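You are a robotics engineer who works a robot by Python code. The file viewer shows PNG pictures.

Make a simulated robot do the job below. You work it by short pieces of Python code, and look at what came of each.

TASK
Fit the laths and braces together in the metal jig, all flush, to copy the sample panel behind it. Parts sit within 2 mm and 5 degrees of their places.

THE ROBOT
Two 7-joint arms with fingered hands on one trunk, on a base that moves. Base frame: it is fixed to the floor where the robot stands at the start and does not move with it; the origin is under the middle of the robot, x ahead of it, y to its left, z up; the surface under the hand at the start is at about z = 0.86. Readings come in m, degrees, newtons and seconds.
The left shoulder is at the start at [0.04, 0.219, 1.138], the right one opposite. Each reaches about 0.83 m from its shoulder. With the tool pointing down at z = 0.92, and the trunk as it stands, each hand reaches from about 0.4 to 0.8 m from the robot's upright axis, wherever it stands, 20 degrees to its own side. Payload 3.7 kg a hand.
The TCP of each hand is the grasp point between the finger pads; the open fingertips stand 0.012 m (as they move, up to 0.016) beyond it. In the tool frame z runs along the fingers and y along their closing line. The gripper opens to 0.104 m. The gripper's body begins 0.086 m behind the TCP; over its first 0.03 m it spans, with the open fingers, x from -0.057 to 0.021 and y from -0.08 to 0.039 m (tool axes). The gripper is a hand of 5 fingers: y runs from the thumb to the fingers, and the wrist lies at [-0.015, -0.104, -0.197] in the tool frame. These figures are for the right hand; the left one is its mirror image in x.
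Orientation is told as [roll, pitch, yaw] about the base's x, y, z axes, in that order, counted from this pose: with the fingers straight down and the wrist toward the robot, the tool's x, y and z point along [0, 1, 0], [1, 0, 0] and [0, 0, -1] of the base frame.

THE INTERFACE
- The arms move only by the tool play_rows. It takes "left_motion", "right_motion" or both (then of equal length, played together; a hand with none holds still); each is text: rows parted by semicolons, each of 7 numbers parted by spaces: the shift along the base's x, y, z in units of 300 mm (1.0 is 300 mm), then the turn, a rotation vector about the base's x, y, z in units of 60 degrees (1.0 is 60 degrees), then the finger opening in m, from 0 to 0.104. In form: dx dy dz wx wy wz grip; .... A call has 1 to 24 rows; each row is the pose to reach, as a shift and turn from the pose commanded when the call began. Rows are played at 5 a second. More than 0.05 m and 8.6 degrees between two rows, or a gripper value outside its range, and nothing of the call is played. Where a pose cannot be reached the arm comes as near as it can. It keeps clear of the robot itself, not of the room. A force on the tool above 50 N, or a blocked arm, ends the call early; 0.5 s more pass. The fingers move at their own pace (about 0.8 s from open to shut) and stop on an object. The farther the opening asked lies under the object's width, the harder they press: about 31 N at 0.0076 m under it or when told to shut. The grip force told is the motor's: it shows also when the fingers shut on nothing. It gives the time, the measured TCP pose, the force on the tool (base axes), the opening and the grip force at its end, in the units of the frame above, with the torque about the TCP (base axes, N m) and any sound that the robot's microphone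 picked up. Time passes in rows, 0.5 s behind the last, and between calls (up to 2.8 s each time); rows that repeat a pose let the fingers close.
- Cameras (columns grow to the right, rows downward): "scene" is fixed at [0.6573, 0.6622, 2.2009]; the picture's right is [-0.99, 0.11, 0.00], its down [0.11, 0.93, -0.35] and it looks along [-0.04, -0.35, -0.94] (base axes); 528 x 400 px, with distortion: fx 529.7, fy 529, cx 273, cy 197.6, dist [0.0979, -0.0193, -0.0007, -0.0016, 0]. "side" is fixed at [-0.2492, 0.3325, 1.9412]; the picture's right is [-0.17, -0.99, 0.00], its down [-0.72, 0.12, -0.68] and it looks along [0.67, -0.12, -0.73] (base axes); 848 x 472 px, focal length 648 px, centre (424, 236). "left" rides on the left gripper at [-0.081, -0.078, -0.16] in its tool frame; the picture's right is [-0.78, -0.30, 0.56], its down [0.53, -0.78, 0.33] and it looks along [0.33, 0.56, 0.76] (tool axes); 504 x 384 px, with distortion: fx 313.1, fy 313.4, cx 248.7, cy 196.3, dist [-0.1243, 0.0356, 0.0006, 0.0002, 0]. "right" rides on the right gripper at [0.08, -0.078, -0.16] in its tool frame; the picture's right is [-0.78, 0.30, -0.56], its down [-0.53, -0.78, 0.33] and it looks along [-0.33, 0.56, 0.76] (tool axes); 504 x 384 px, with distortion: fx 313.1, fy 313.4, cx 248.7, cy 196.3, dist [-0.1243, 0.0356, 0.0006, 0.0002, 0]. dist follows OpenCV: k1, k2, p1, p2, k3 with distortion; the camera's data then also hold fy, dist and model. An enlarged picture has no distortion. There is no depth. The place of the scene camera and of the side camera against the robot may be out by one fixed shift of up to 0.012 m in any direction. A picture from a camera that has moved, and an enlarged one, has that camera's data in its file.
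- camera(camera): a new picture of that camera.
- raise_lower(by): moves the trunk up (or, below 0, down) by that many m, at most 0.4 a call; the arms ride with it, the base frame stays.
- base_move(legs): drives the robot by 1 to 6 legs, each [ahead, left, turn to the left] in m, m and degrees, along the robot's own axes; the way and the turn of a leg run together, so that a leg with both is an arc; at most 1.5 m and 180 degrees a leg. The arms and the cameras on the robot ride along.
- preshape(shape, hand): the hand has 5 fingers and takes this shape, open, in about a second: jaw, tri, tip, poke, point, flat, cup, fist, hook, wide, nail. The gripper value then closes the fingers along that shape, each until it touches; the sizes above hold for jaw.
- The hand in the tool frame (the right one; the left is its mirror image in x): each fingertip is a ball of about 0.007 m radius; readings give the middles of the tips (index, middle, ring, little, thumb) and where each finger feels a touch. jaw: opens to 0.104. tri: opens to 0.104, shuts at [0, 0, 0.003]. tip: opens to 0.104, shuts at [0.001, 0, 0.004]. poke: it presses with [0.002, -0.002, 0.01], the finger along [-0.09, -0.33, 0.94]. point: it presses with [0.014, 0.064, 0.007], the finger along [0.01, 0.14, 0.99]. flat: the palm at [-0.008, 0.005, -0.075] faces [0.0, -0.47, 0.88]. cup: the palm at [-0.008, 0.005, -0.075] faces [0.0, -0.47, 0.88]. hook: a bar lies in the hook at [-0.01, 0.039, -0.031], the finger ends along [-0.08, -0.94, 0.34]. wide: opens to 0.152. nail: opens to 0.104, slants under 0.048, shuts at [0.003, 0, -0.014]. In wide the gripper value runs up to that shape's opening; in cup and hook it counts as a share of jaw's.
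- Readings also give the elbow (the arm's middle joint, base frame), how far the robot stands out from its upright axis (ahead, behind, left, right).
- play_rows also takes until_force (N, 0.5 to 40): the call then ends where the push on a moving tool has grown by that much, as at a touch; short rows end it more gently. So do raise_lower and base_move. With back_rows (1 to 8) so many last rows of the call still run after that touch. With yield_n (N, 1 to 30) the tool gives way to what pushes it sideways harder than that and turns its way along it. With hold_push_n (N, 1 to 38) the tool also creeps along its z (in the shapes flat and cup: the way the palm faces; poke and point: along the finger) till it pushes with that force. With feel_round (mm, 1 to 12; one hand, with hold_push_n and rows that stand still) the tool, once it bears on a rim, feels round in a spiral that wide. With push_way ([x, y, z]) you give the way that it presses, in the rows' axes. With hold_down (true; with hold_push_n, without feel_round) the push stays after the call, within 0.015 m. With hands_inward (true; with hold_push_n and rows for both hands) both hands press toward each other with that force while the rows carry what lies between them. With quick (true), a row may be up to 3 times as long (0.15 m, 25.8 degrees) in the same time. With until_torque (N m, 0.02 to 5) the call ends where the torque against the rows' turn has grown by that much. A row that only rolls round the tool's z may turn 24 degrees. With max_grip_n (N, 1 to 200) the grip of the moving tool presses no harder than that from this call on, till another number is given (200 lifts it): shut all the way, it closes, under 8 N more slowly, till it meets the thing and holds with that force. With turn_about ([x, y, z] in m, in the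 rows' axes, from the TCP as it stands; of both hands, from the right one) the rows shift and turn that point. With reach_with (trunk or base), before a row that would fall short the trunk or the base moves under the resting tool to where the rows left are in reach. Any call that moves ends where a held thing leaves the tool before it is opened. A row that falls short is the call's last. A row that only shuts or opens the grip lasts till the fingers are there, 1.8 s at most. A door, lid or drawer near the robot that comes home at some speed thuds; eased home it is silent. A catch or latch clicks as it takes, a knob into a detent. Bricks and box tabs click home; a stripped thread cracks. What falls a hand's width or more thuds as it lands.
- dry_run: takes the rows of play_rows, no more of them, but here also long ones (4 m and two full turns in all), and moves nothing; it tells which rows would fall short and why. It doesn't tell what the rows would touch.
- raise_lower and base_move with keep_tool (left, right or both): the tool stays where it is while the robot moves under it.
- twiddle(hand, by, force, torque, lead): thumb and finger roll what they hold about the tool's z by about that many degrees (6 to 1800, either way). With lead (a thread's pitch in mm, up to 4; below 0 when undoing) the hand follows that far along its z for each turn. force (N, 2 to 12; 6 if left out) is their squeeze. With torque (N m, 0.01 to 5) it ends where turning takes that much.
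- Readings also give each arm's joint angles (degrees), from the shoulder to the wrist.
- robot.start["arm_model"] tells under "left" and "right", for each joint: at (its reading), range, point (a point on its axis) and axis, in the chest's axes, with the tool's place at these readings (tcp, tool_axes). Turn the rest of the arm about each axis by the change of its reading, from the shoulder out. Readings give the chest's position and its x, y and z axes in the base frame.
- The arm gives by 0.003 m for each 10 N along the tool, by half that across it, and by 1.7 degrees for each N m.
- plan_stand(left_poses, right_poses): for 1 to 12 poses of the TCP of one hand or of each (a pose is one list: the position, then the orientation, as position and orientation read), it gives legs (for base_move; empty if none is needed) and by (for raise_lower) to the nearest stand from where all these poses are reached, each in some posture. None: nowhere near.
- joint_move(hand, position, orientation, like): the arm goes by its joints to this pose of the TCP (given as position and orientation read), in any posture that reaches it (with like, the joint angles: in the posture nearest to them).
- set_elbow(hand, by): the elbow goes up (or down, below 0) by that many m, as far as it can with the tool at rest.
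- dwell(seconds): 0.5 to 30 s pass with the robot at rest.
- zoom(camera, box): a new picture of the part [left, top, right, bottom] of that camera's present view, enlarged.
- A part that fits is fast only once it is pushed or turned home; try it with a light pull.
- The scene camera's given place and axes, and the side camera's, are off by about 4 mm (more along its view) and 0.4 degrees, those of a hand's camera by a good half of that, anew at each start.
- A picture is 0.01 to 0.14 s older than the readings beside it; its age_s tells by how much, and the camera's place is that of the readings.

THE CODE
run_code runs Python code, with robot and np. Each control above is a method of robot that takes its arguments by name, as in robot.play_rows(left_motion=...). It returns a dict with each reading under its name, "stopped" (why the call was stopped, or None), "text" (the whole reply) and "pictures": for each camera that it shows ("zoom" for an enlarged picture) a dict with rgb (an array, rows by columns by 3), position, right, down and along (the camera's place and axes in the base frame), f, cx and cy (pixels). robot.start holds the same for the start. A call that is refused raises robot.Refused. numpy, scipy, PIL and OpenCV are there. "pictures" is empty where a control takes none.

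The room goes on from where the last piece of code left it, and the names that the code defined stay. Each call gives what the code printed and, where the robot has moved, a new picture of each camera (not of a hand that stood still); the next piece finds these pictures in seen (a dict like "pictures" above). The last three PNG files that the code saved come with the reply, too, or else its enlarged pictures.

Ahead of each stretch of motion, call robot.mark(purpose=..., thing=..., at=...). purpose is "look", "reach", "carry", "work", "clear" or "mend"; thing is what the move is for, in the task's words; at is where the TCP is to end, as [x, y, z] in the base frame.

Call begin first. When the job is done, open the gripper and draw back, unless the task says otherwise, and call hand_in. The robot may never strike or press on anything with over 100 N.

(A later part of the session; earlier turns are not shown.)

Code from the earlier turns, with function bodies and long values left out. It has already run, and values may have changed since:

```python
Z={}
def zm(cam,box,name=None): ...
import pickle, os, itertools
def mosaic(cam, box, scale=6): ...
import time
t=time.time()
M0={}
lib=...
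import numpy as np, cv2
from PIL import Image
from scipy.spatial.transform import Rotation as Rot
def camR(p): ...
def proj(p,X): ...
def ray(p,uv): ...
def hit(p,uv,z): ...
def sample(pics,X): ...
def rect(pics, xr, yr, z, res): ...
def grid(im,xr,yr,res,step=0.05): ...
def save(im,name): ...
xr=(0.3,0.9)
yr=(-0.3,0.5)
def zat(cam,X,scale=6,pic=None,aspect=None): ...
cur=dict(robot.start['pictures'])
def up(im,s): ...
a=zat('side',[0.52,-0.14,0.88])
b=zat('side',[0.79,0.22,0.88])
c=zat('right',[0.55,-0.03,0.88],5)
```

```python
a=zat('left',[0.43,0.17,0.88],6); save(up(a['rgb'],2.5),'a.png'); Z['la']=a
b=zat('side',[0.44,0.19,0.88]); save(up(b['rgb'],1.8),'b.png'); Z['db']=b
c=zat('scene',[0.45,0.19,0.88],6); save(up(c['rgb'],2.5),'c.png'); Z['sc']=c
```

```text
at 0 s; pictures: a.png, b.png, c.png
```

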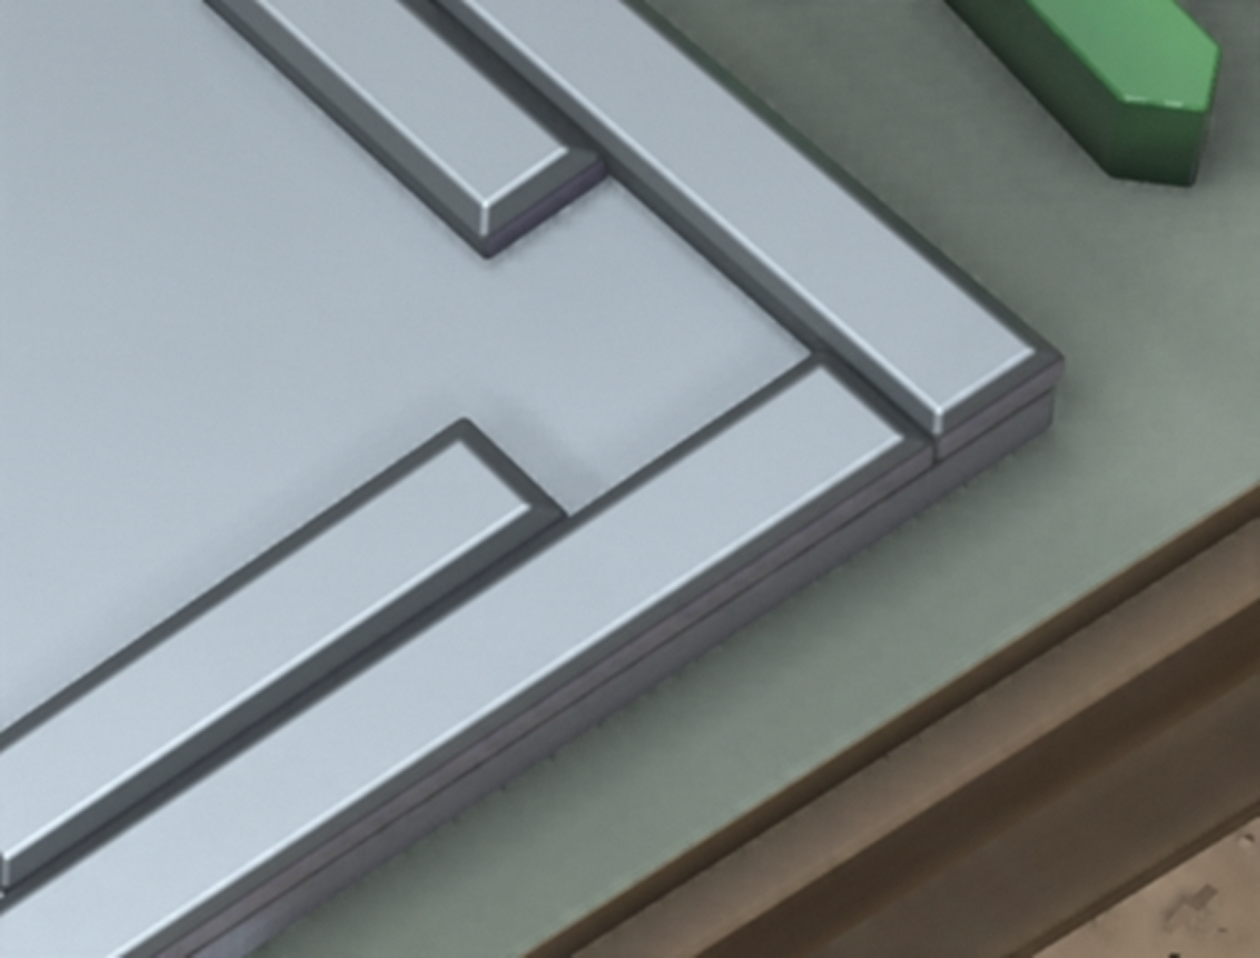

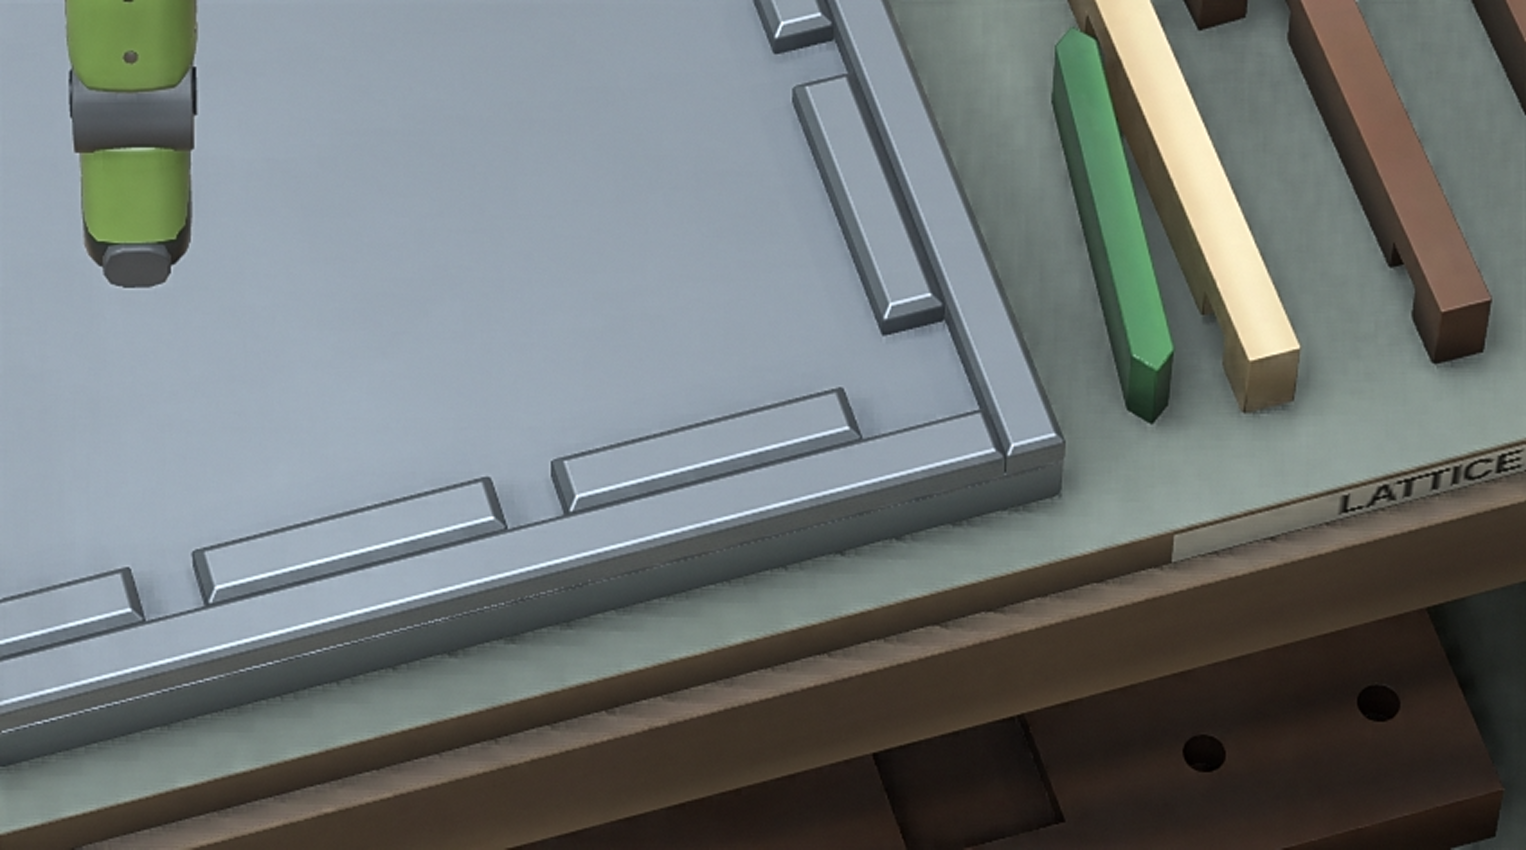

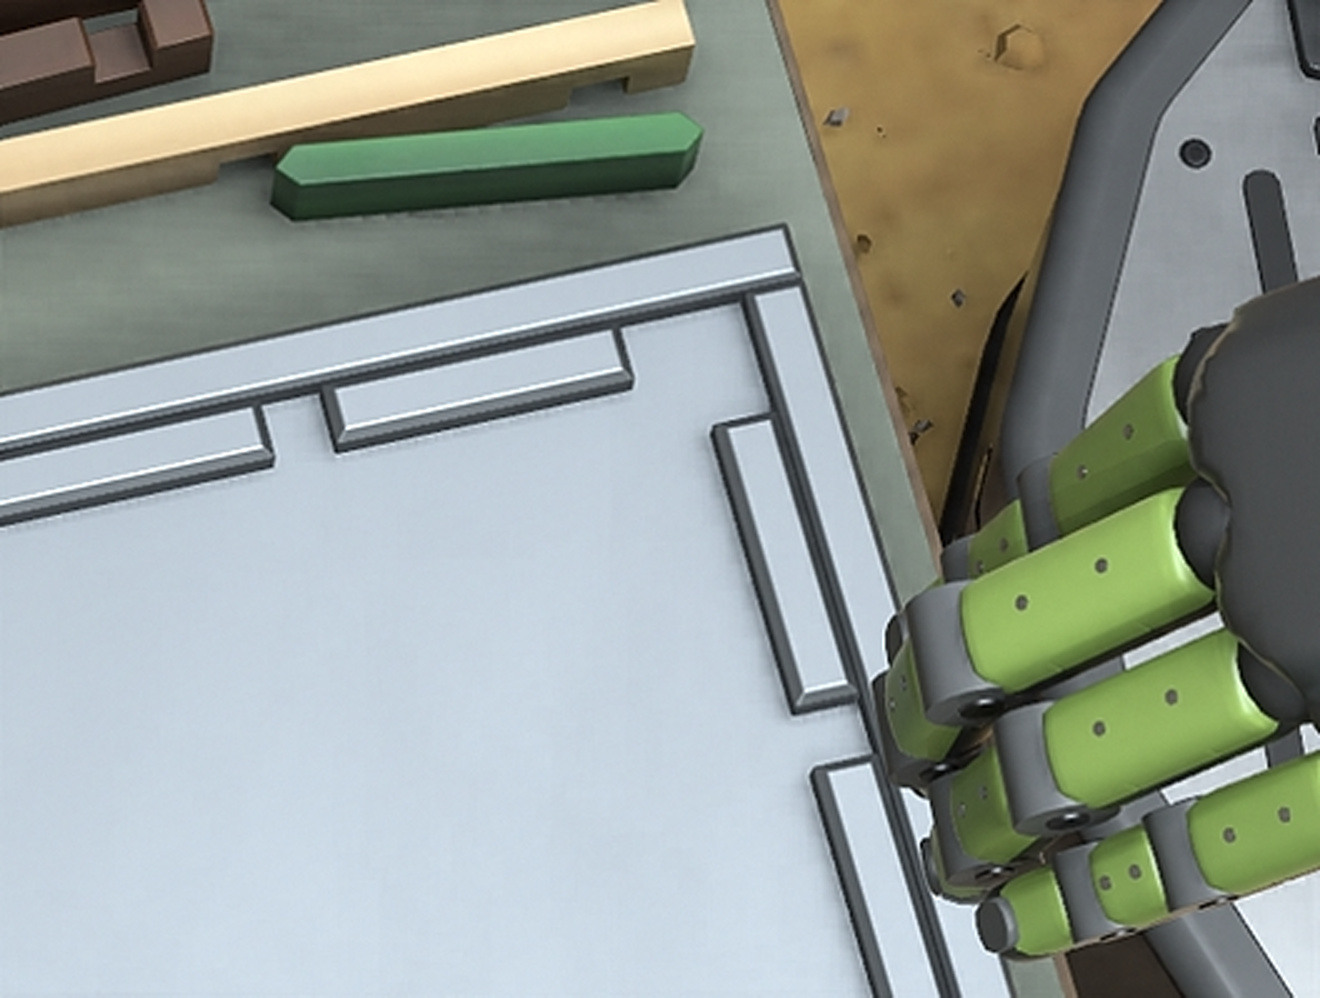

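```python
lib2='''
from scipy.spatial import ConvexHull
from scipy.ndimage import gaussian_filter1d
def Rz(a): 
    c,s=np.cos(a),np.sin(a); return np.array([[c,-s,0],[s,c,0],[0,0,1.]])
def rv(v): return Rot.from_rotvec(np.asarray(v,float)).as_matrix()
def boxv(x0,x1,y0,y1,z0,z1): return np.array([[x,y,z] for x in(x0,x1) for y in(y0,y1) for z in(z0,z1)])
def geom(kind,P):
    # local frame: x along, z up, origin at the bottom middle. returns edges (n,2,3), solids
    E=[];S=[]
    if kind in('lu','ld'):
        L,w,h,p,nw,c,nd=P['L'],P['w'],P['h'],P['p'],P['nw'],P['c'],P['nd']
        ns=np.array([-1.5,-.5,.5,1.5])*p
        xs=[-L/2]+[x for n in ns for x in(n-nw/2,n+nw/2)]+[L/2]
        zn=h-nd
        S.append(boxv(-L/2,L/2,-w/2,w/2,0,zn))
        for s in(-1,1):
            y=s*w/2
            E.append([[-L/2,y,0],[L/2,y,0]])
            for i in range(5):
                a,b=xs[2*i],xs[2*i+1]
                E.append([[a+c,y,h],[b-c,y,h]])
                E.append([[a,y,0 if i==0 else zn],[a,y,h-c]]); E.append([[b,y,0 if i==4 else zn],[b,y,h-c]])
            for n in ns: E.append([[n-nw/2,y,zn],[n+nw/2,y,zn]])
            E.append([[s*L/2,-w/2,0],[s*L/2,w/2,0]])
        for i in range(5):
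            a,b=xs[2*i],xs[2*i+1]
            S.append(np.vstack([boxv(a,b,-w/2,w/2,zn-0.001,h-c),boxv(a+c,b-c,-w/2,w/2,zn,h)]))
            E.append([[a+c/2,-w/2,h-c/3],[a+c/2,w/2,h-c/3]]);E.append([[b-c/2,-w/2,h-c/3],[b-c/2,w/2,h-c/3]])
        if kind=='ld':
            f=np.array([1,1,-1.]);o=np.array([0,0,h]);E=np.array(E)*f+o;S=[s*f+o for s in S]
    elif kind in('bu','bd','bp'):
        L,w,h,nw,nd,t=P['bL'],P['bw'],P['bh'],P['bnw'],P['bnd'],P['bt']
        zn=h-nd; a=L/2-t
        def hexv(x0,x1,z0,z1):
            pts=[]
            for x in(x0,x1):
                pts+= [(np.sign(x)*a,w/2),(np.sign(x)*a,-w/2),(x,0)] if abs(x)>a else [(x,w/2),(x,-w/2)]
            return np.array([[x,y,z] for x,y in pts for z in(z0,z1)])
        for s in(-1,1):
            y=s*w/2
            E.append([[-a,y,0],[a,y,0]])
            E.append([[s*L/2,0,0],[s*L/2,0,h]])
            for e in(-1,1):
                E.append([[e*a,y,0],[e*a,y,h]])
                for z in(0,h): E.append([[e*a,y,z],[e*L/2,0,z]])
                if kind!='bp':
                    E.append([[e*a,y,h],[e*nw/2,y,h]]); E.append([[e*nw/2,y,zn],[e*nw/2,y,h]])
            if kind=='bp': E.append([[-a,y,h],[a,y,h]])
            else:
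                E.append([[-nw/2,y,zn],[nw/2,y,zn]]); E.append([[s*nw/2,-w/2,h],[s*nw/2,w/2,h]])
        S=[hexv(-L/2,L/2,0,h)] if kind=='bp' else [hexv(-L/2,L/2,0,zn),hexv(-L/2,-nw/2,zn-.001,h),hexv(nw/2,L/2,zn-.001,h)]
        if kind=='bd':
            f=np.array([1,1,-1.]);o=np.array([0,0,h]);E=np.array(E)*f+o;S=[s*f+o for s in S]
    elif kind=='jig':
        # origin on the floor of the jig
        ji,jo,jh,jc,ki,kl,kc,kh,p,jt=[P[k] for k in('ji','jo','jh','jc','ki','kl','kc','kh','p','jt')]
        S.append(boxv(-jo,jo,-jo,jo,-jt,0))
        for q in range(4):
            R=np.round(Rz(q*np.pi/2)); e=[]
            ln=jo if q%2 else ji
            s=[np.vstack([boxv(ji,jo,-ln,ln,-.001,jh-jc),boxv(ji+jc,jo-jc,-ln+jc,ln-jc,0,jh)])]
            e.append([[ji+jc,-ji+jc,jh],[ji+jc,ji-jc,jh]]); e.append([[jo-jc,-ln+jc,jh],[jo-jc,ln-jc,jh]])
            e.append([[jo,-jo,-jt],[jo,jo,-jt]])
            for m in(-p,0,p):
                s.append(np.vstack([boxv(ki,ji,m-kl/2,m+kl/2,-.001,kh-kc),boxv(ki+kc,ji-kc,m-kl/2+kc,m+kl/2-kc,0,kh)]))
                e.append([[ki+kc,m-kl/2+kc,kh],[ki+kc,m+kl/2-kc,kh]]); e.append([[ji-kc,m-kl/2+kc,kh],[ji-kc,m+kl/2-kc,kh]])
                e.append([[ki,m-kl/2,0],[ki,m+kl/2,0]])
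                for g in(-1,1):
                    e.append([[ki+kc,m+g*(kl/2-kc),kh],[ji-kc,m+g*(kl/2-kc),kh]])
                    e.append([[ki,m+g*kl/2,0],[ji,m+g*kl/2,0]])
            E+=list(np.array(e)@R.T); S+=[x@R.T for x in s]
    elif kind=='mat':
        a,b=P['ma'],P['mb']
        E=[[[a,-b,0],[a,b,0]],[[-a,-b,0],[-a,b,0]],[[-a,b,0],[a,b,0]],[[-a,-b,0],[a,-b,0]]]
    return np.array(E,float),S
def opose(o,P):
    n=o['name']
    R=Rz(P[n+'.a'])@rv([P.get(n+'.rx',0),P.get(n+'.ry',0),0])
    x,y=P[n+'.x'],P[n+'.y']
    z=P['z0']+P.get(n+'.z',0)+(P['jt'] if (o['kind']=='jig' or o.get('injig')) else 0)
    return R,np.array([x,y,z])
def vpose(v,P):
    # corrected camera rotation (rows = right, down, along) and position
    c=v['cam']; R=v['R0']; t=v['t0']
    t=t+R.T@np.array([P.get(c+'.t%d'%i,0) for i in range(3)])
    R=rv([P.get(c+'.r%d'%i,0) for i in range(3)])@R
    n=v['name']
    if n+'.t0' in P:
        t=t+np.array([P[n+'.t%d'%i] for i in range(3)])
        D=rv([P[n+'.r%d'%i] for i in range(3)])
        if 'piv' in v: t=v['piv']+D@(t-v['piv'])
        R=R@D.T
    return R,t
def mkview(name,cam,pics,**k):
    if isinstance(pics,dict): pics=[pics]
    return dict(name=name,cam=cam,pics=pics,R0=camR(pics[0]),t0=np.array(pics[0]['position']),**k)
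def cpics(v,P):
    R,t=vpose(v,P)
    return [dict(p,position=t,right=R[0],down=R[1],along=R[2]) for p in v['pics']]
def hulls(objs,P):
    H=[]
    for o in objs:
        R,t=opose(o,P)
        for s in geom(o['kind'],P)[1]:
            w=s@R.T+t; eq=np.unique(np.round(ConvexHull(w).equations,7),axis=0)
            H.append((eq,w.mean(0),np.linalg.norm(w-w.mean(0),axis=1).max()))
    return H
def visible(X,C,H,eps=0.00008):
    vis=np.ones(len(X),bool); D=C-X; DD=(D*D).sum(1)
    for eq,m,r in H:
        s=np.clip(((m-X)*D).sum(1)/DD,0,1); idx=np.where(vis&(np.linalg.norm(X+s[:,None]*D-m,axis=1)<r))[0]
        if not len(idx): continue
        a=X[idx]@eq[:,:3].T+eq[:,3]+eps; b=D[idx]@eq[:,:3].T
        with np.errstate(divide='ignore',invalid='ignore'): t=-a/b
        t0=np.maximum(np.where(b<0,t,-np.inf).max(1),0); t1=np.minimum(np.where(b>0,t,np.inf).min(1),1)
        vis[idx[(t0<t1)&~((b==0)&(a>0)).any(1)]]=False
    return vis
def esamples(E,step):
    ei=[];tt=[]
    for i,e in enumerate(E):
        l=np.linalg.norm(e[1]-e[0]); n=int(np.clip(round(l/step),2,40))
        m=min(0.25,0.0012/l)
        for t in np.linspace(m,1-m,n): ei.append(i);tt.append(t)
    return np.array(ei),np.array(tt)
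def measure(v,objs,P,rng,H,step=0.003,thr=3.0):
    # rng: search range in m
    pics=cpics(v,P); R,C=vpose(v,P); out=[]
    for o in objs:
        E=geom(o['kind'],P)[0]; Ro,to=opose(o,P); ei,tt=esamples(E,step)
        X=(E[ei,0]*(1-tt[:,None])+E[ei,1]*tt[:,None])@Ro.T+to
        T=(E[ei,1]-E[ei,0])@Ro.T; T/=np.linalg.norm(T,axis=1,keepdims=True)
        ok=visible(X,C,H)&((X-C)@R[2]>0.03)
        d=(X-C)/np.linalg.norm(X-C,axis=1,keepdims=True); ok&=np.abs((d*T).sum(1))<0.93
        if 'mask' in v: ok&=~v['mask'](X,C,R)
        marg=[]
        for p in pics:
            uv=proj(p,X); Hh,W=p['rgb'].shape[:2]
            marg.append(np.minimum(np.minimum(uv[:,0],W-1-uv[:,0]),np.minimum(uv[:,1],Hh-1-uv[:,1])))
        marg=np.array(marg); bi=marg.argmax(0); ok&=marg.max(0)>6
        for k,p in enumerate(pics):
            idx=np.where(ok&(bi==k))[0]
            if not len(idx): continue
            uv=proj(p,X[idx]); tv=proj(p,X[idx]+T[idx]*1e-4)-uv; tv/=np.linalg.norm(tv,axis=1,keepdims=True)
            nv=np.stack([-tv[:,1],tv[:,0]],1); dep=(X[idx]-C)@R[2]; ppm=p['f']/dep
            rp=np.maximum(rng*ppm,2.0); N=int(np.ceil(rp.max()*2))+10; s=np.arange(-N,N+1)*0.5
            if 'f32' not in v['pics'][k]: v['pics'][k]['f32']=np.sqrt(p['rgb'].astype(np.float32)*255)
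            im=v['pics'][k]['f32']; prof=0
            for a in(-1,-.5,0,.5,1):
                g=uv[:,None,:]+s[None,:,None]*nv[:,None,:]+(a*np.clip(0.0008*ppm,1.5,8))[:,None,None]*tv[:,None,:]
                prof=prof+cv2.remap(im,g[...,0].astype(np.float32),g[...,1].astype(np.float32),cv2.INTER_LINEAR,borderMode=cv2.BORDER_REPLICATE)/5
            G=np.linalg.norm(gaussian_filter1d(prof,2.0,axis=1,order=1),axis=2)*2
            pk=np.zeros_like(G,bool); pk[:,1:-1]=(G[:,1:-1]>G[:,:-2])&(G[:,1:-1]>=G[:,2:])
            sc=np.where(pk&(np.abs(s)[None]<=rp[:,None])&(G>thr),np.sqrt(G)*np.exp(-0.5*(s[None]/(0.6*rp[:,None]))**2),0)
            j=np.clip(sc.argmax(1),1,len(s)-2); r=np.arange(len(idx)); good=sc[r,j]>0
            g0,g1,g2=G[r,j-1],G[r,j],G[r,j+1]; off=s[j]+0.5*np.clip(0.5*(g0-g2)/(g0-2*g1+g2-1e-9),-1,1)
            m=uv+off[:,None]*nv
            r0=ray(p,m)@R.T; r1=ray(p,m+tv)@R.T; n=np.cross(r0,r1); n/=np.linalg.norm(n,axis=1,keepdims=True)
            if good.any(): out.append(dict(v=v,o=o,ei=ei[idx][good],tt=tt[idx][good],n=n[good],w=np.clip(g1[good]/12,0.3,1),k=k,m=m[good]))
    # merge per object
    res={}
    for m in out:
        key=m['o']['name']
        if key in res:
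            for f in('ei','tt','n','w'): res[key][f]=np.concatenate([res[key][f],m[f]])
        else: res[key]=dict(m)
    return list(res.values())
DIMS={'lu':['L','w','h','p','nw','c','nd'],'bu':['bL','bw','bh','bnw','bnd','bt'],'jig':['ji','jo','jh','jc','ki','kl','kc','kh','p','jt'],'mat':['ma','mb']}
DIMS['ld']=DIMS['lu'];DIMS['bd']=DIMS['bp']=DIMS['bu']
_gc={}
def gE(kind,P):
    key=(kind,)+tuple(P[k] for k in DIMS[kind])
    if key not in _gc:
        if len(_gc)>3000:_gc.clear()
        _gc[key]=geom(kind,P)[0]
    return _gc[key]
def mres(m,P):
    E=gE(m['o']['kind'],P); Ro,to=opose(m['o'],P); R,C=vpose(m['v'],P); ei,tt=m['ei'],m['tt'][:,None]
    X=(E[ei,0]*(1-tt)+E[ei,1]*tt)@Ro.T+to
    return (((X-C)@R.T)*m['n']).sum(1)
def solve(ms,P,free,sig=0.0002,it=4):
    # free: name -> (prior mean, prior sd)
    names=list(free); ix={n:i for i,n in enumerate(names)}; P=dict(P)
    for _ in range(it):
        A=np.diag([1/free[n][1]**2 for n in names]); b=np.array([(free[n][0]-P[n])/free[n][1]**2 for n in names])
        for m in ms:
            pre=(m['o']['name']+'.',m['v']['name']+'.',m['v']['cam']+'.')
            dep=[n for n in names if n.startswith(pre) or n in DIMS[m['o']['kind']] or n in('z0','jt') or n in m['o'].get('deps',())]
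            r=mres(m,P); J=[]
            if not dep: continue
            for n in dep:
                o=P[n]; P[n]=o+1e-6; J.append((mres(m,P)-r)/1e-6); P[n]=o
            J=np.array(J); sg=sig*m['v'].get('sg',1)
            w=m['w']/(1+(r/sg)**2)/sg**2/6
            ii=[ix[n] for n in dep]; A[np.ix_(ii,ii)]+=(J*w)@J.T; b[ii]-=(J*w)@r
        d=np.linalg.solve(A,b)
        for n in names: P[n]+=d[ix[n]]
    sd=dict(zip(names,np.sqrt(np.diag(np.linalg.inv(A)))))
    return P,sd
def overlay(v,k,objs,P,s=2,H=None,col=(255,0,255)):
    p=cpics(v,P)[k]; im=cv2.resize(p['rgb'],None,fx=s,fy=s,interpolation=cv2.INTER_CUBIC); H=H if H is not None else hulls(objs,P)
    for o in objs:
        E=geom(o['kind'],P)[0]; Ro,to=opose(o,P)
        X=np.vstack([e[0]+(e[1]-e[0])*np.linspace(0,1,max(3,int(np.linalg.norm(e[1]-e[0])/0.001)))[:,None] for e in E])@Ro.T+to
        X=X[visible(X,p['position'],H)&((X-p['position'])@p['along']>0.02)]
        for u in (proj(p,X)+0.5)*s-0.5:
            if 0<=u[0]<im.shape[1] and 0<=u[1]<im.shape[0]: cv2.circle(im,(int(round(u[0]*8)),int(round(u[1]*8))),6,col,-1,cv2.LINE_AA,3)
    return im
'''
open('lib2.py','w').write(lib2); exec(lib2)
P=dict(L=0.232,w=0.009,h=0.018,p=0.066,nw=0.010,c=0.0008,nd=0.009,bL=0.080,bw=0.008,bh=0.018,bnw=0.009,bnd=0.009,bt=0.004,
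       ji=0.117,jo=0.127,jh=0.005,jc=0.001,ki=0.107,kl=0.055,kc=0.0015,kh=0.005,jt=0.006,z0=0.865,ma=0.21,mb=0.34)
px={'R1':('bd',200,217,323,171),'R2':('bd',368,162,500,140),'R3':('bd',698,151,832,127),'R4':('bd',812,350,892,251),
'G1':('bp',146,364,275,334),'G2':('bp',459,362,584,315),'G3':('bp',857,96,889,220),'G4':('bp',635,651,635,782),
'W1':('bu',711,400,733,527),'W2':('bu',810,611,810,742),'W3':('bu',855,436,896,560),'W4':('bu',1098,681,1232,727),
'LL1':('lu',371,253,756,183),'LL2':('lu',865,627,1251,584),'LD1':('lu',184,305,574,264),'LD2':('lu',630,254,692,637),
'UL1':('ld',627,396,672,783),'UD1':('ld',689,389,733,776),'UD2':('ld',752,382,795,769),'UL2':('ld',814,375,857,762)}
O={}
for n,(k,a,b,c,d) in px.items():
    A=np.array([0.9-b*.0006,0.5-a*.0006]);B=np.array([0.9-d*.0006,0.5-c*.0006])
    O[n]=dict(name=n,kind=k); P[n+'.x'],P[n+'.y']=(A+B)/2; P[n+'.a']=np.arctan2(*(A-B)[::-1])
O['jig']=dict(name='jig',kind='jig'); P['jig.x'],P['jig.y'],P['jig.a']=0.5313,0.2822,np.radians(6.5)
V={k:mkview(k+'0',k,M0[k]) for k in M0}
for c in V:
    for i in range(3): P[c+'.t%d'%i]=0;P[c+'.r%d'%i]=0
# triangulate a few points by hand
def tri(obs):
    A=0;b=0
    for p,uv in obs:
        d=ray(p,np.array(uv,float)); M=np.eye(3)-np.outer(d,d); A=A+M; b=b+M@p['position']
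    X=np.linalg.solve(A,b); return X,[np.round(np.linalg.norm(np.cross(ray(p,np.array(uv,float)),X-p['position']))*1000,1) for p,uv in obs]
def T3(l,d,s): print(tri([(Z['la'],np.array(l)/2.5),(Z['db'],np.array(d)/1.8)]+([(Z['sc'],np.array(s)/2.5)] if s else [])))
T3((1205,108),(1155,368),(702,132)) # green tip top
T3((1192,185),(1152,423),None) # green tip bottom
T3((485,205),(889,306),(622,368)) # block top corner
T3((487,258),(884,335),(633,388)) # block bottom corner
T3((1035,350),(1058,437),(783,228))
T3((1052,423),(1061,495),None)
```

```text
(array([0.43222435, 0.12091329, 0.88883567]), [np.float64(1.0), np.float64(1.6), np.float64(2.3)])
(array([0.43110603, 0.12024366, 0.87437489]), [np.float64(0.5), np.float64(0.5)])
(array([0.4536261 , 0.16542997, 0.88916232]), [np.float64(0.4), np.float64(1.3), np.float64(1.7)])
(array([0.45138338, 0.16699708, 0.88331301]), [np.float64(0.2), np.float64(1.7), np.float64(2.0)])
(array([0.42085489, 0.14151678, 0.88919647]), [np.float64(0.4), np.float64(1.7), np.float64(2.1)])
(array([0.41898026, 0.1398992 , 0.87429503]), [np.float64(0.7), np.float64(0.7)])
at 0 s; pictures: none, as the robot has not moved
```

```python
P.update(z0=0.873,h=0.016,bh=0.016,nd=0.008,bnd=0.008,jt=0.008,jh=0.006,kh=0.006)
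# coarse alignment of cameras by hand-picked points
from scipy.optimize import least_squares
def rp(c,r): return np.array([0.9-r*.0006,0.5-c*.0006,0.88])
pts={ # rectified picture pixel of the same feature in scene, side, hand view
'g4tip':dict(scene=(635,782),side=(635,771),left=(635,770),z=1),
'jigNE':dict(scene=(553,378),side=(553,366),left=(551,362),z=1),
'jigSE':dict(scene=(601,802),side=(603,790),left=(602,796),z=1),
'jigSW':dict(scene=(177,851),side=(180,842),left=(167,846),z=1),
'r1b':dict(scene=(323,171),side=(324,161),left=(317,149),z=1),
'r2b':dict(scene=(500,140),side=(499,129),left=(496,117),z=1),
'g3a':dict(scene=(859,96),side=(857,84),right=(849,81),z=1),
'w4a':dict(scene=(1100,681),side=(1110,668),right=(1103,679),z=1),
'w3a':dict(scene=(855,436),side=(859,424),right=(849,428),z=1),
'w2a':dict(scene=(810,611),side=(811,598),right=(800,605),z=1),
'r4b':dict(scene=(893,250),side=(892,237),right=(884,237),z=1),
'll2':dict(scene=(1250,577),side=(1249,561),right=(1247,569),z=1),
}
cams=['scene','side','left','right']; pn=list(pts)
def fres(x):
    Q=dict(P); r=[]
    for j,c in enumerate(cams):
        for i in range(3): Q[c+'.t%d'%i]=x[j*6+i]; Q[c+'.r%d'%i]=x[j*6+3+i]
        fx=c in('scene','side')
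        r+=list(x[j*6:j*6+3]/(0.008 if fx else 0.002))+list(x[j*6+3:j*6+6]/np.radians(0.4 if fx else 0.22))
    for k,n in enumerate(pn):
        X=np.array([x[25+2*k],x[26+2*k],x[24]])
        for c in cams:
            if c in pts[n]:
                v=V[c]; d=v['R0']@(rp(*pts[n][c])-v['t0']); d/=np.linalg.norm(d); R,t=vpose(v,Q)
                r+=list(np.cross(d,R@(X-t))/0.001)
    return np.array(r)
x0=np.concatenate([np.zeros(24),[0.889]]+[rp(*pts[n]['scene'])[:2] for n in pn])
s=least_squares(fres,x0,loss='soft_l1',x_scale=0.001)
print(np.round(s.x[:24].reshape(4,6)*[1000,1000,1000,57.3,57.3,57.3],2),s.x[24],np.round(np.abs(s.fun[24:]).max(),1))
for j,c in enumerate(cams):
    for i in range(3): P[c+'.t%d'%i]=s.x[j*6+i]; P[c+'.r%d'%i]=s.x[j*6+3+i]
P['z0']=s.x[24]-0.016
def rehit(c,r,z):
    v=V['scene']; d=v['R0']@(rp(c,r)-v['t0']); R,t=vpose(v,P); d=R.T@d; return t+d*(z-t[2])/d[2]
for n,(k,a,b,c,d) in px.items():
    A=rehit(a,b,s.x[24]);B=rehit(c,d,s.x[24]); P[n+'.x'],P[n+'.y']=(A+B)[:2]/2
P['jig.x'],P['jig.y']=rehit(365,614.5,s.x[24]-0.002)[:2]
objs=list(O.values()); H=hulls(objs,P)
def best_tile(v,X):
    ps=cpics(v,P); return int(np.argmin([np.linalg.norm(proj(p,np.array(X))-np.array(p['rgb'].shape[1::-1])/2) for p in ps]))
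for c,nm in zip(['scene','side','left'],'abc'):
    save(overlay(V[c],best_tile(V[c],[0.47,0.14,0.88]),objs,P,2 if c!='side' else 1.5,H),nm+'.png')
```

```text
[[ 0.12 -1.94  1.51 -0.01 -0.05  0.11]
 [-1.35 -0.93 -1.43 -0.02 -0.01 -0.17]
 [ 0.5   0.43  0.21 -0.   -0.03 -0.01]
 [ 0.29 -0.56 -0.22 -0.06 -0.02 -0.01]] 0.8921826611029284 3.1
at 0 s; pictures: a.png, b.png, c.png
```

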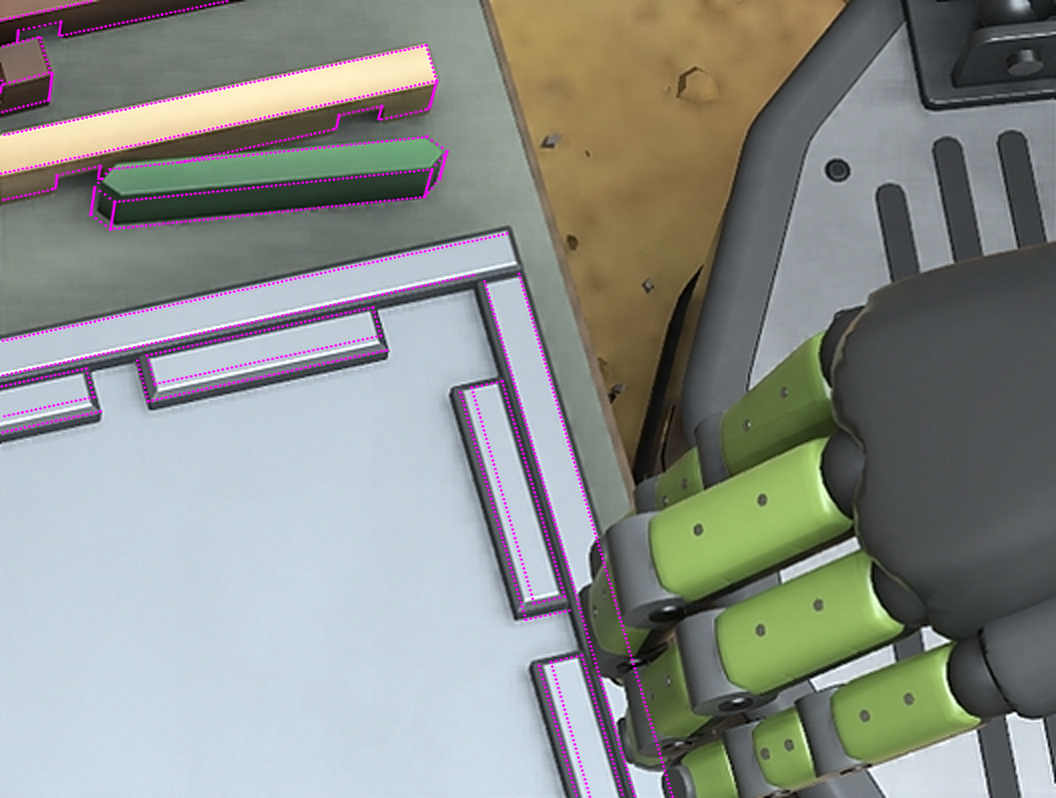

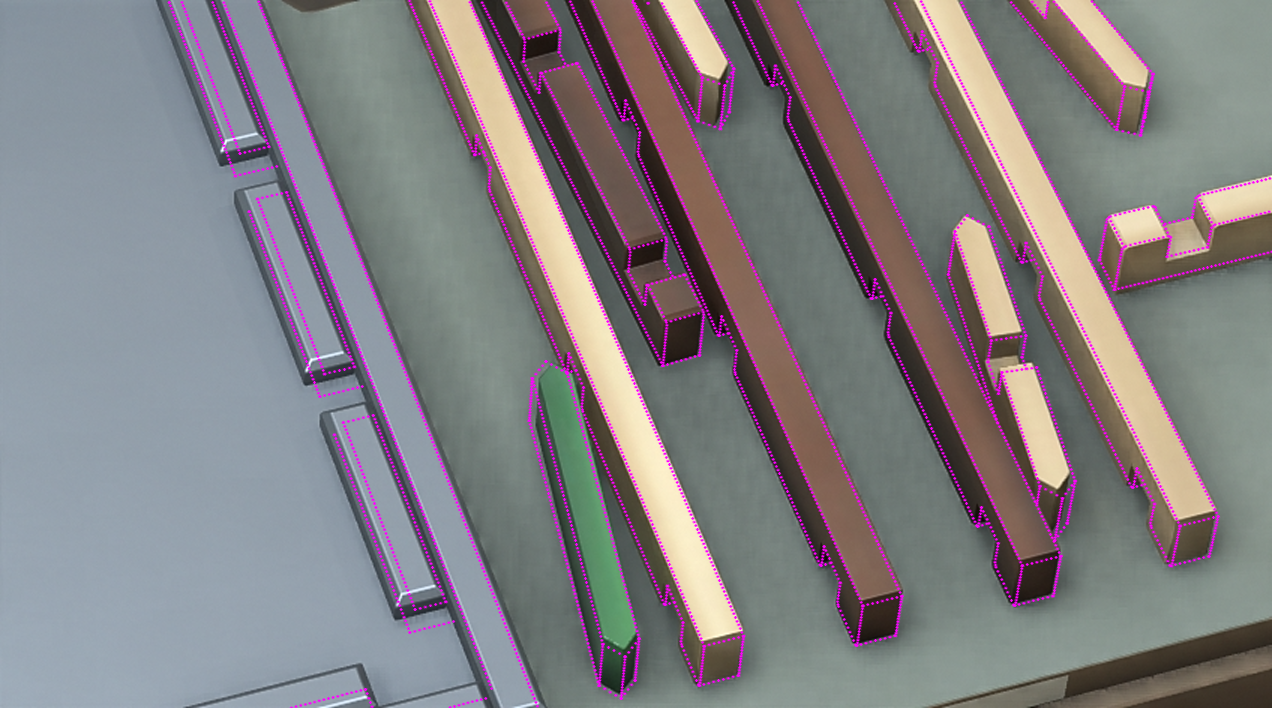

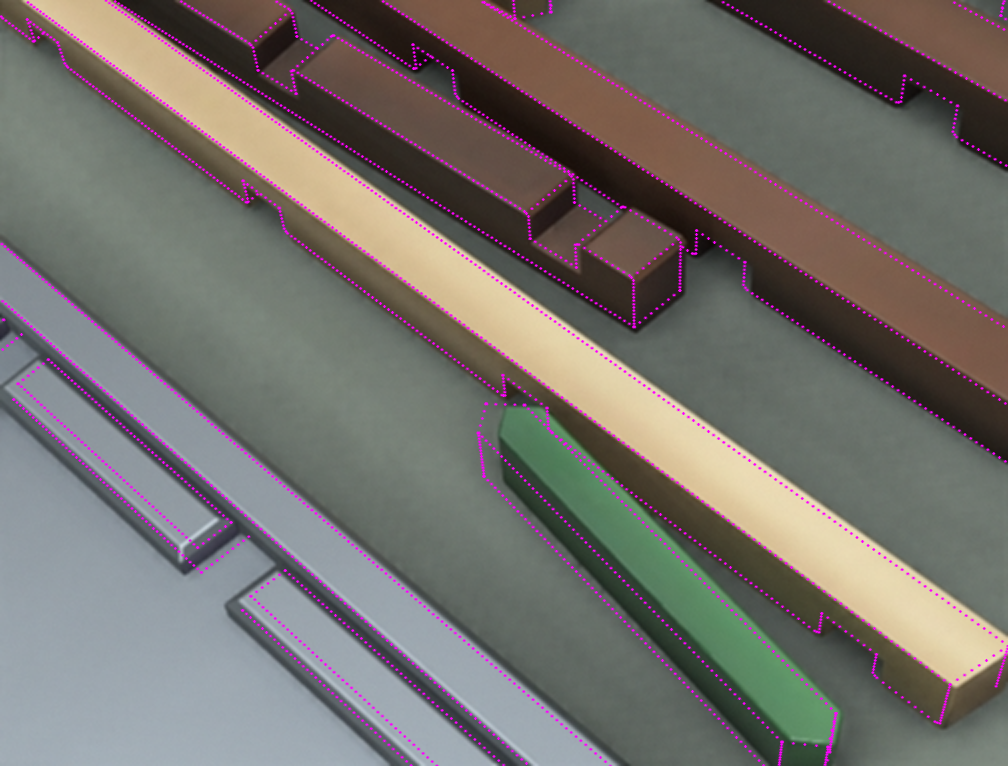

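```python
P.update(jt=0.010,ki=0.106,kh=0.0055,jh=0.0055); P['jig.x']+=0.0008; P['jig.y']+=0.0006
def camfree(cs):
    f={}
    for c in cs:
        fx=c in('scene','side')
        for i in range(3): f[c+'.t%d'%i]=(0,0.008 if fx else 0.0015); f[c+'.r%d'%i]=(0,np.radians(0.4 if fx else 0.2))
    return f
def objfree(ns,P,sd=0.01,sa=0.1):
    f={}
    for n in ns: f[n+'.x']=(P[n+'.x'],sd);f[n+'.y']=(P[n+'.y'],sd);f[n+'.a']=(P[n+'.a'],sa)
    return f
parts=[n for n in O if n!='jig']
t=time.time()
for rng,sig,who,dm in [(0.002,0.0008,parts,[]),(0.0012,0.0005,parts,['L','w','h','p','bL','bw','bh']),(0.0008,0.0003,parts,DIMS['lu']+DIMS['bu']),(0.0006,0.0002,parts,DIMS['lu']+DIMS['bu'])]:
    H=hulls(objs,P)
    ms=[m for v in V.values() for m in measure(v,[O[n] for n in who],P,rng,H)]
    fr={**camfree(cams),**objfree(who,P),'z0':(P['z0'],0.02),**{d:(P[d],0.002) for d in dm}}
    P,sd=solve(ms,P,fr,sig)
    r=np.concatenate([mres(m,P) for m in ms]); print(len(r),np.median(np.abs(r))*1000,time.time()-t)
print({d:round(P[d]*1000,2) for d in DIMS['lu']+DIMS['bu']+['z0']}, sd['z0'])
def pcam(P):
    for c in cams: print(c,np.round([P[c+'.t%d'%i]*1000 for i in range(3)],2),np.round([P[c+'.r%d'%i]*57.3 for i in range(3)],3))
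pcam(P)
for rng,sig in [(0.0015,0.0006),(0.001,0.0004),(0.0006,0.0002),(0.0005,0.0002)]:
    H=hulls(objs,P)
    ms=[m for v in V.values() for m in measure(v,[O['jig']],P,rng,H)]
    fr={**objfree(['jig'],P),**{d:(P[d],0.001) for d in DIMS['jig'] if d!='p'}}
    P,sd=solve(ms,P,fr,sig)
    r=np.concatenate([mres(m,P) for m in ms]); print(len(r),np.median(np.abs(r))*1000)
print({d:round(P[d]*1000,2) for d in DIMS['jig']},P['jig.x'],P['jig.y'],np.degrees(P['jig.a']))
H=hulls(objs,P)
for c,nm in zip(['scene','side','left'],'abc'):
    save(overlay(V[c],best_tile(V[c],[0.47,0.14,0.88]),objs,P,2.5 if c!='side' else 1.8,H),nm+'.png')
```

```text
9771 0.35616299437053744 3.0343103408813477
9623 0.09488192386068739 6.003577947616577
9678 0.06889172620350853 9.05344557762146
10236 0.06850118403489008 12.346252202987671
{'L': np.float64(229.99), 'w': np.float64(9.87), 'h': np.float64(17.24), 'p': np.float64(65.51), 'nw': np.float64(10.68), 'c': np.float64(0.39), 'nd': np.float64(9.0), 'bL': np.float64(77.08), 'bw': np.float64(7.76), 'bh': np.float64(17.2), 'bnw': np.float64(8.78), 'bnd': np.float64(8.96), 'bt': np.float64(3.75), 'z0': np.float64(876.85)} 0.0017774044075702733
scene [ 3.69 -0.16 11.27] [-0.157  0.001  0.225]
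side [ 0.5  -0.85  0.59] [ 0.024  0.016 -0.079]
left [ 0.26 -0.63  1.42] [ 0.065 -0.225  0.003]
right [ 0.3   0.08 -1.62] [-0.014 -0.016  0.087]
2440 0.4393931462515089
2285 0.3320070876274839
2248 0.18033233708521224
2344 0.08383590676246111
{'ji': np.float64(116.47), 'jo': np.float64(126.45), 'jh': np.float64(5.38), 'jc': np.float64(0.18), 'ki': np.float64(104.53), 'kl': np.float64(56.29), 'kc': np.float64(1.93), 'kh': np.float64(5.62), 'p': np.float64(65.51), 'jt': np.float64(12.17)} 0.5295627384857423 0.28168626115442075 6.779793340281707
at 0 s; pictures: a.png, b.png, c.png
```

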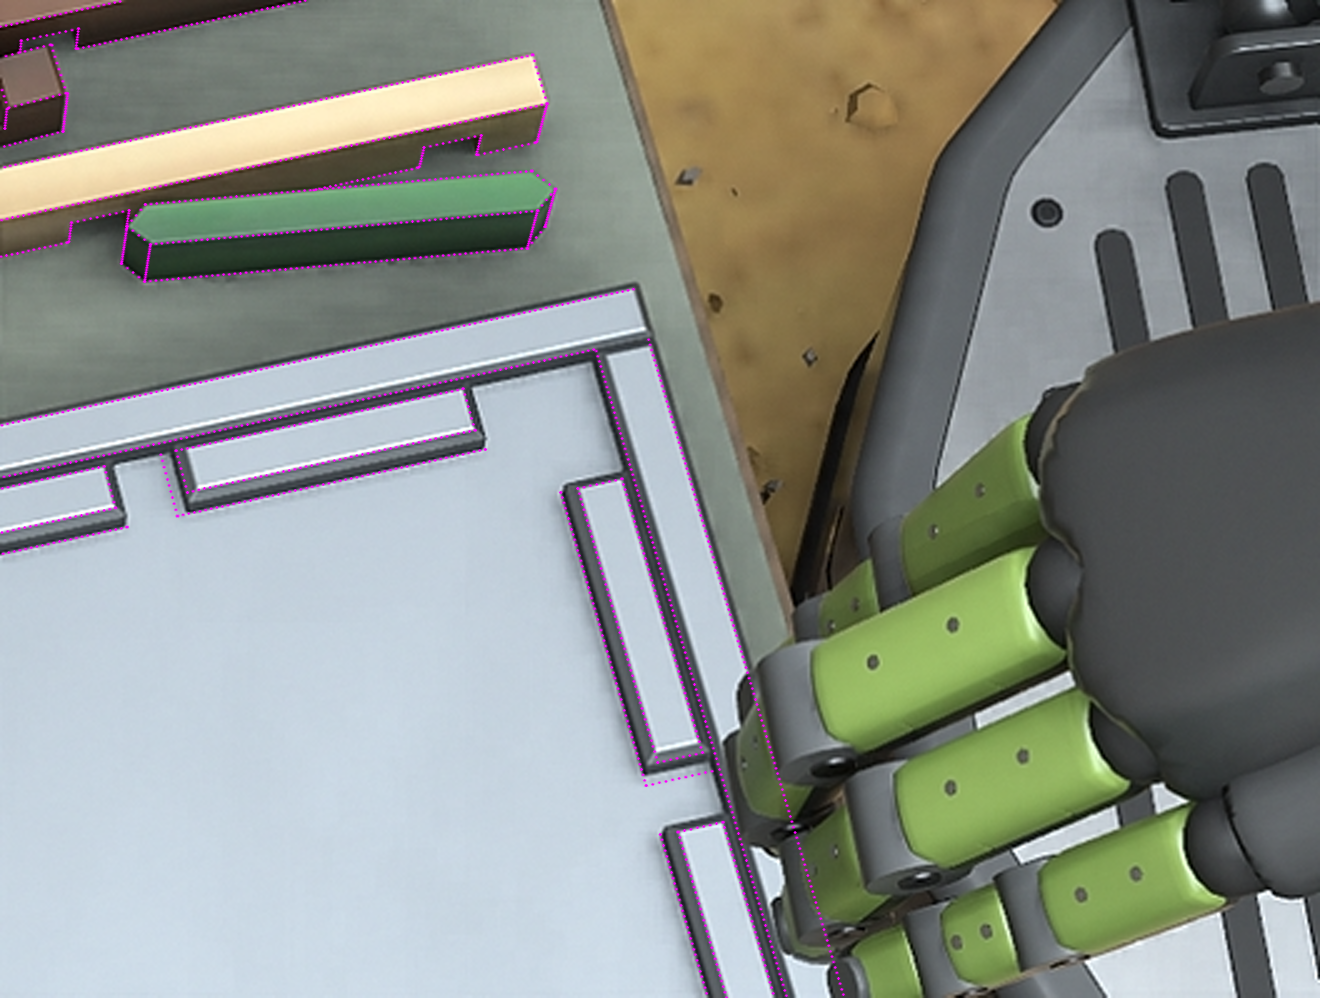

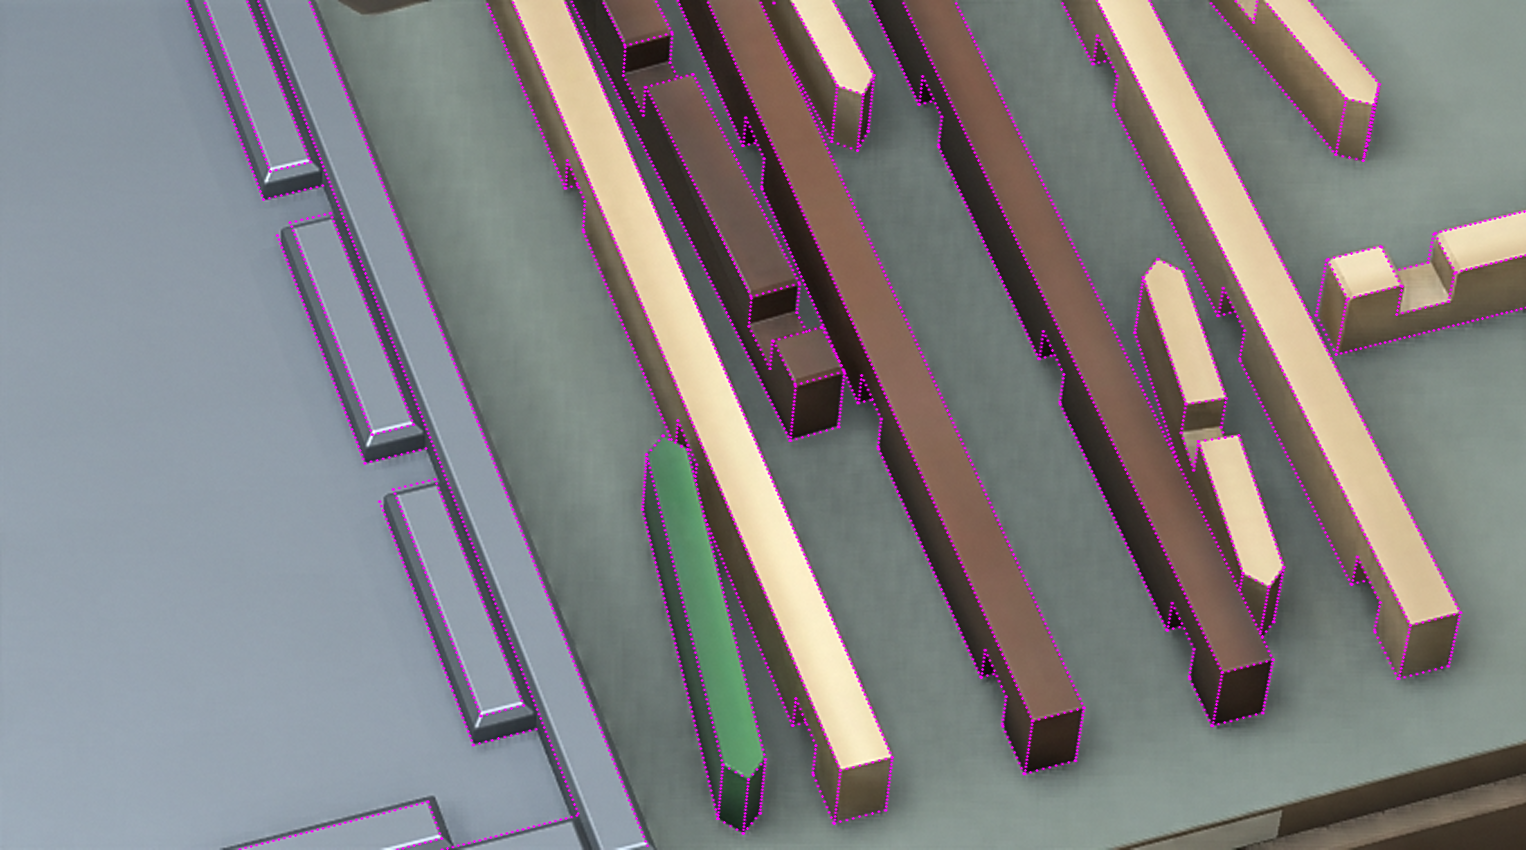

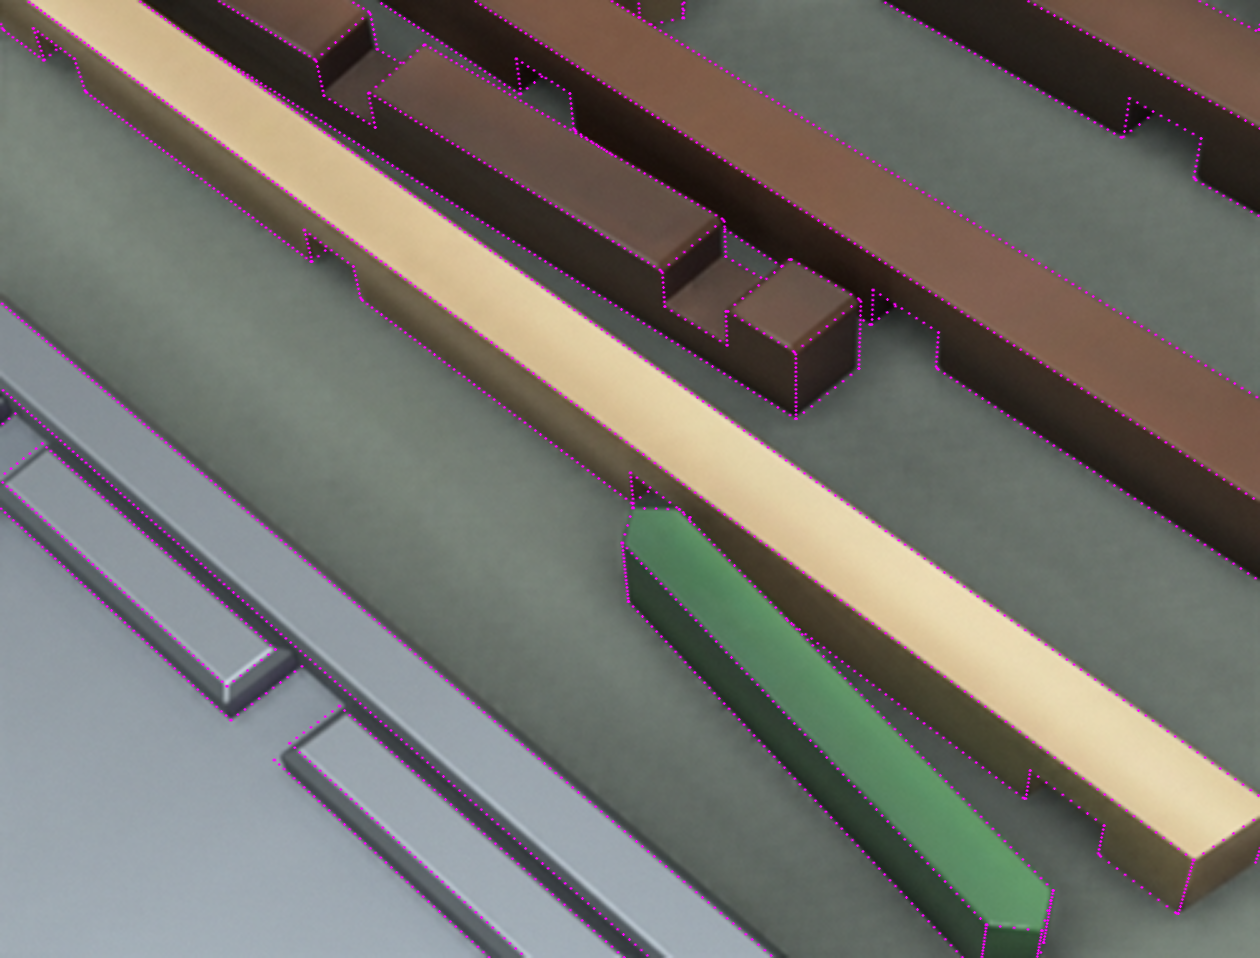

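```python
best=[]
for jt,jh in [(0.010,0.006),(0.012,0.005),(0.011,0.006)]:
  Q=dict(P); Q.update(jt=jt,jh=jh,kh=jh,kl=0.0545,kc=0.0015,jc=0.001,ji=0.1158,jo=0.1275,ki=0.105); Q['jig.x']-=0.0006; Q['jig.y']-=0.0008
  for rng,sig,dm in [(0.001,0.0005,['jt']),(0.0008,0.0003,['jt','jh','kh','ji','jo','ki']),(0.0006,0.0002,DIMS['jig']),(0.0005,0.0002,DIMS['jig'])]:
    H=hulls(objs,Q)
    ms=[m for v in V.values() for m in measure(v,[O['jig']],Q,rng,H)]
    fr={**objfree(['jig'],Q),**{d:(Q[d],0.001) for d in dm if d!='p'}}
    Q,sd=solve(ms,Q,fr,sig)
    r=np.concatenate([mres(m,Q) for m in ms])
  print(len(r),np.median(np.abs(r))*1000,(np.abs(r)<0.00015).sum())
  print({d:round(float(Q[d])*1000,2) for d in DIMS['jig']},Q['jig.x'],Q['jig.y'],np.degrees(Q['jig.a']))
  best.append(((np.abs(r)<0.00015).sum(),Q))
P=max(best,key=lambda b:b[0])[1]
H=hulls(objs,P)
for c,nm in zip(['scene','side','left'],'abc'):
    save(overlay(V[c],best_tile(V[c],[0.44,0.19,0.88]),objs,P,2.5 if c!='side' else 1.8,H),nm+'.png')
```

```text
2679 0.08544618118883074 1878
{'ji': 115.61, 'jo': 126.79, 'jh': 4.48, 'jc': 0.78, 'ki': 103.82, 'kl': 54.45, 'kc': 1.89, 'kh': 6.09, 'p': 65.51, 'jt': 11.91} 0.5288271067457133 0.28088744601138194 6.778046572023691
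2600 0.1464942782932882 1310
{'ji': 115.42, 'jo': 127.16, 'jh': 1.02, 'jc': 1.03, 'ki': 104.4, 'kl': 54.24, 'kc': 1.49, 'kh': 2.36, 'p': 65.51, 'jt': 15.15} 0.5291292923767917 0.28096458085133663 6.776275054658644
2695 0.08520106424689255 1880
{'ji': 115.59, 'jo': 126.74, 'jh': 4.53, 'jc': 0.78, 'ki': 103.82, 'kl': 54.44, 'kc': 1.89, 'kh': 6.09, 'p': 65.51, 'jt': 11.93} 0.528803558887257 0.2808838097122421 6.7787180772700095
at 0 s; pictures: a.png, b.png, c.png
```

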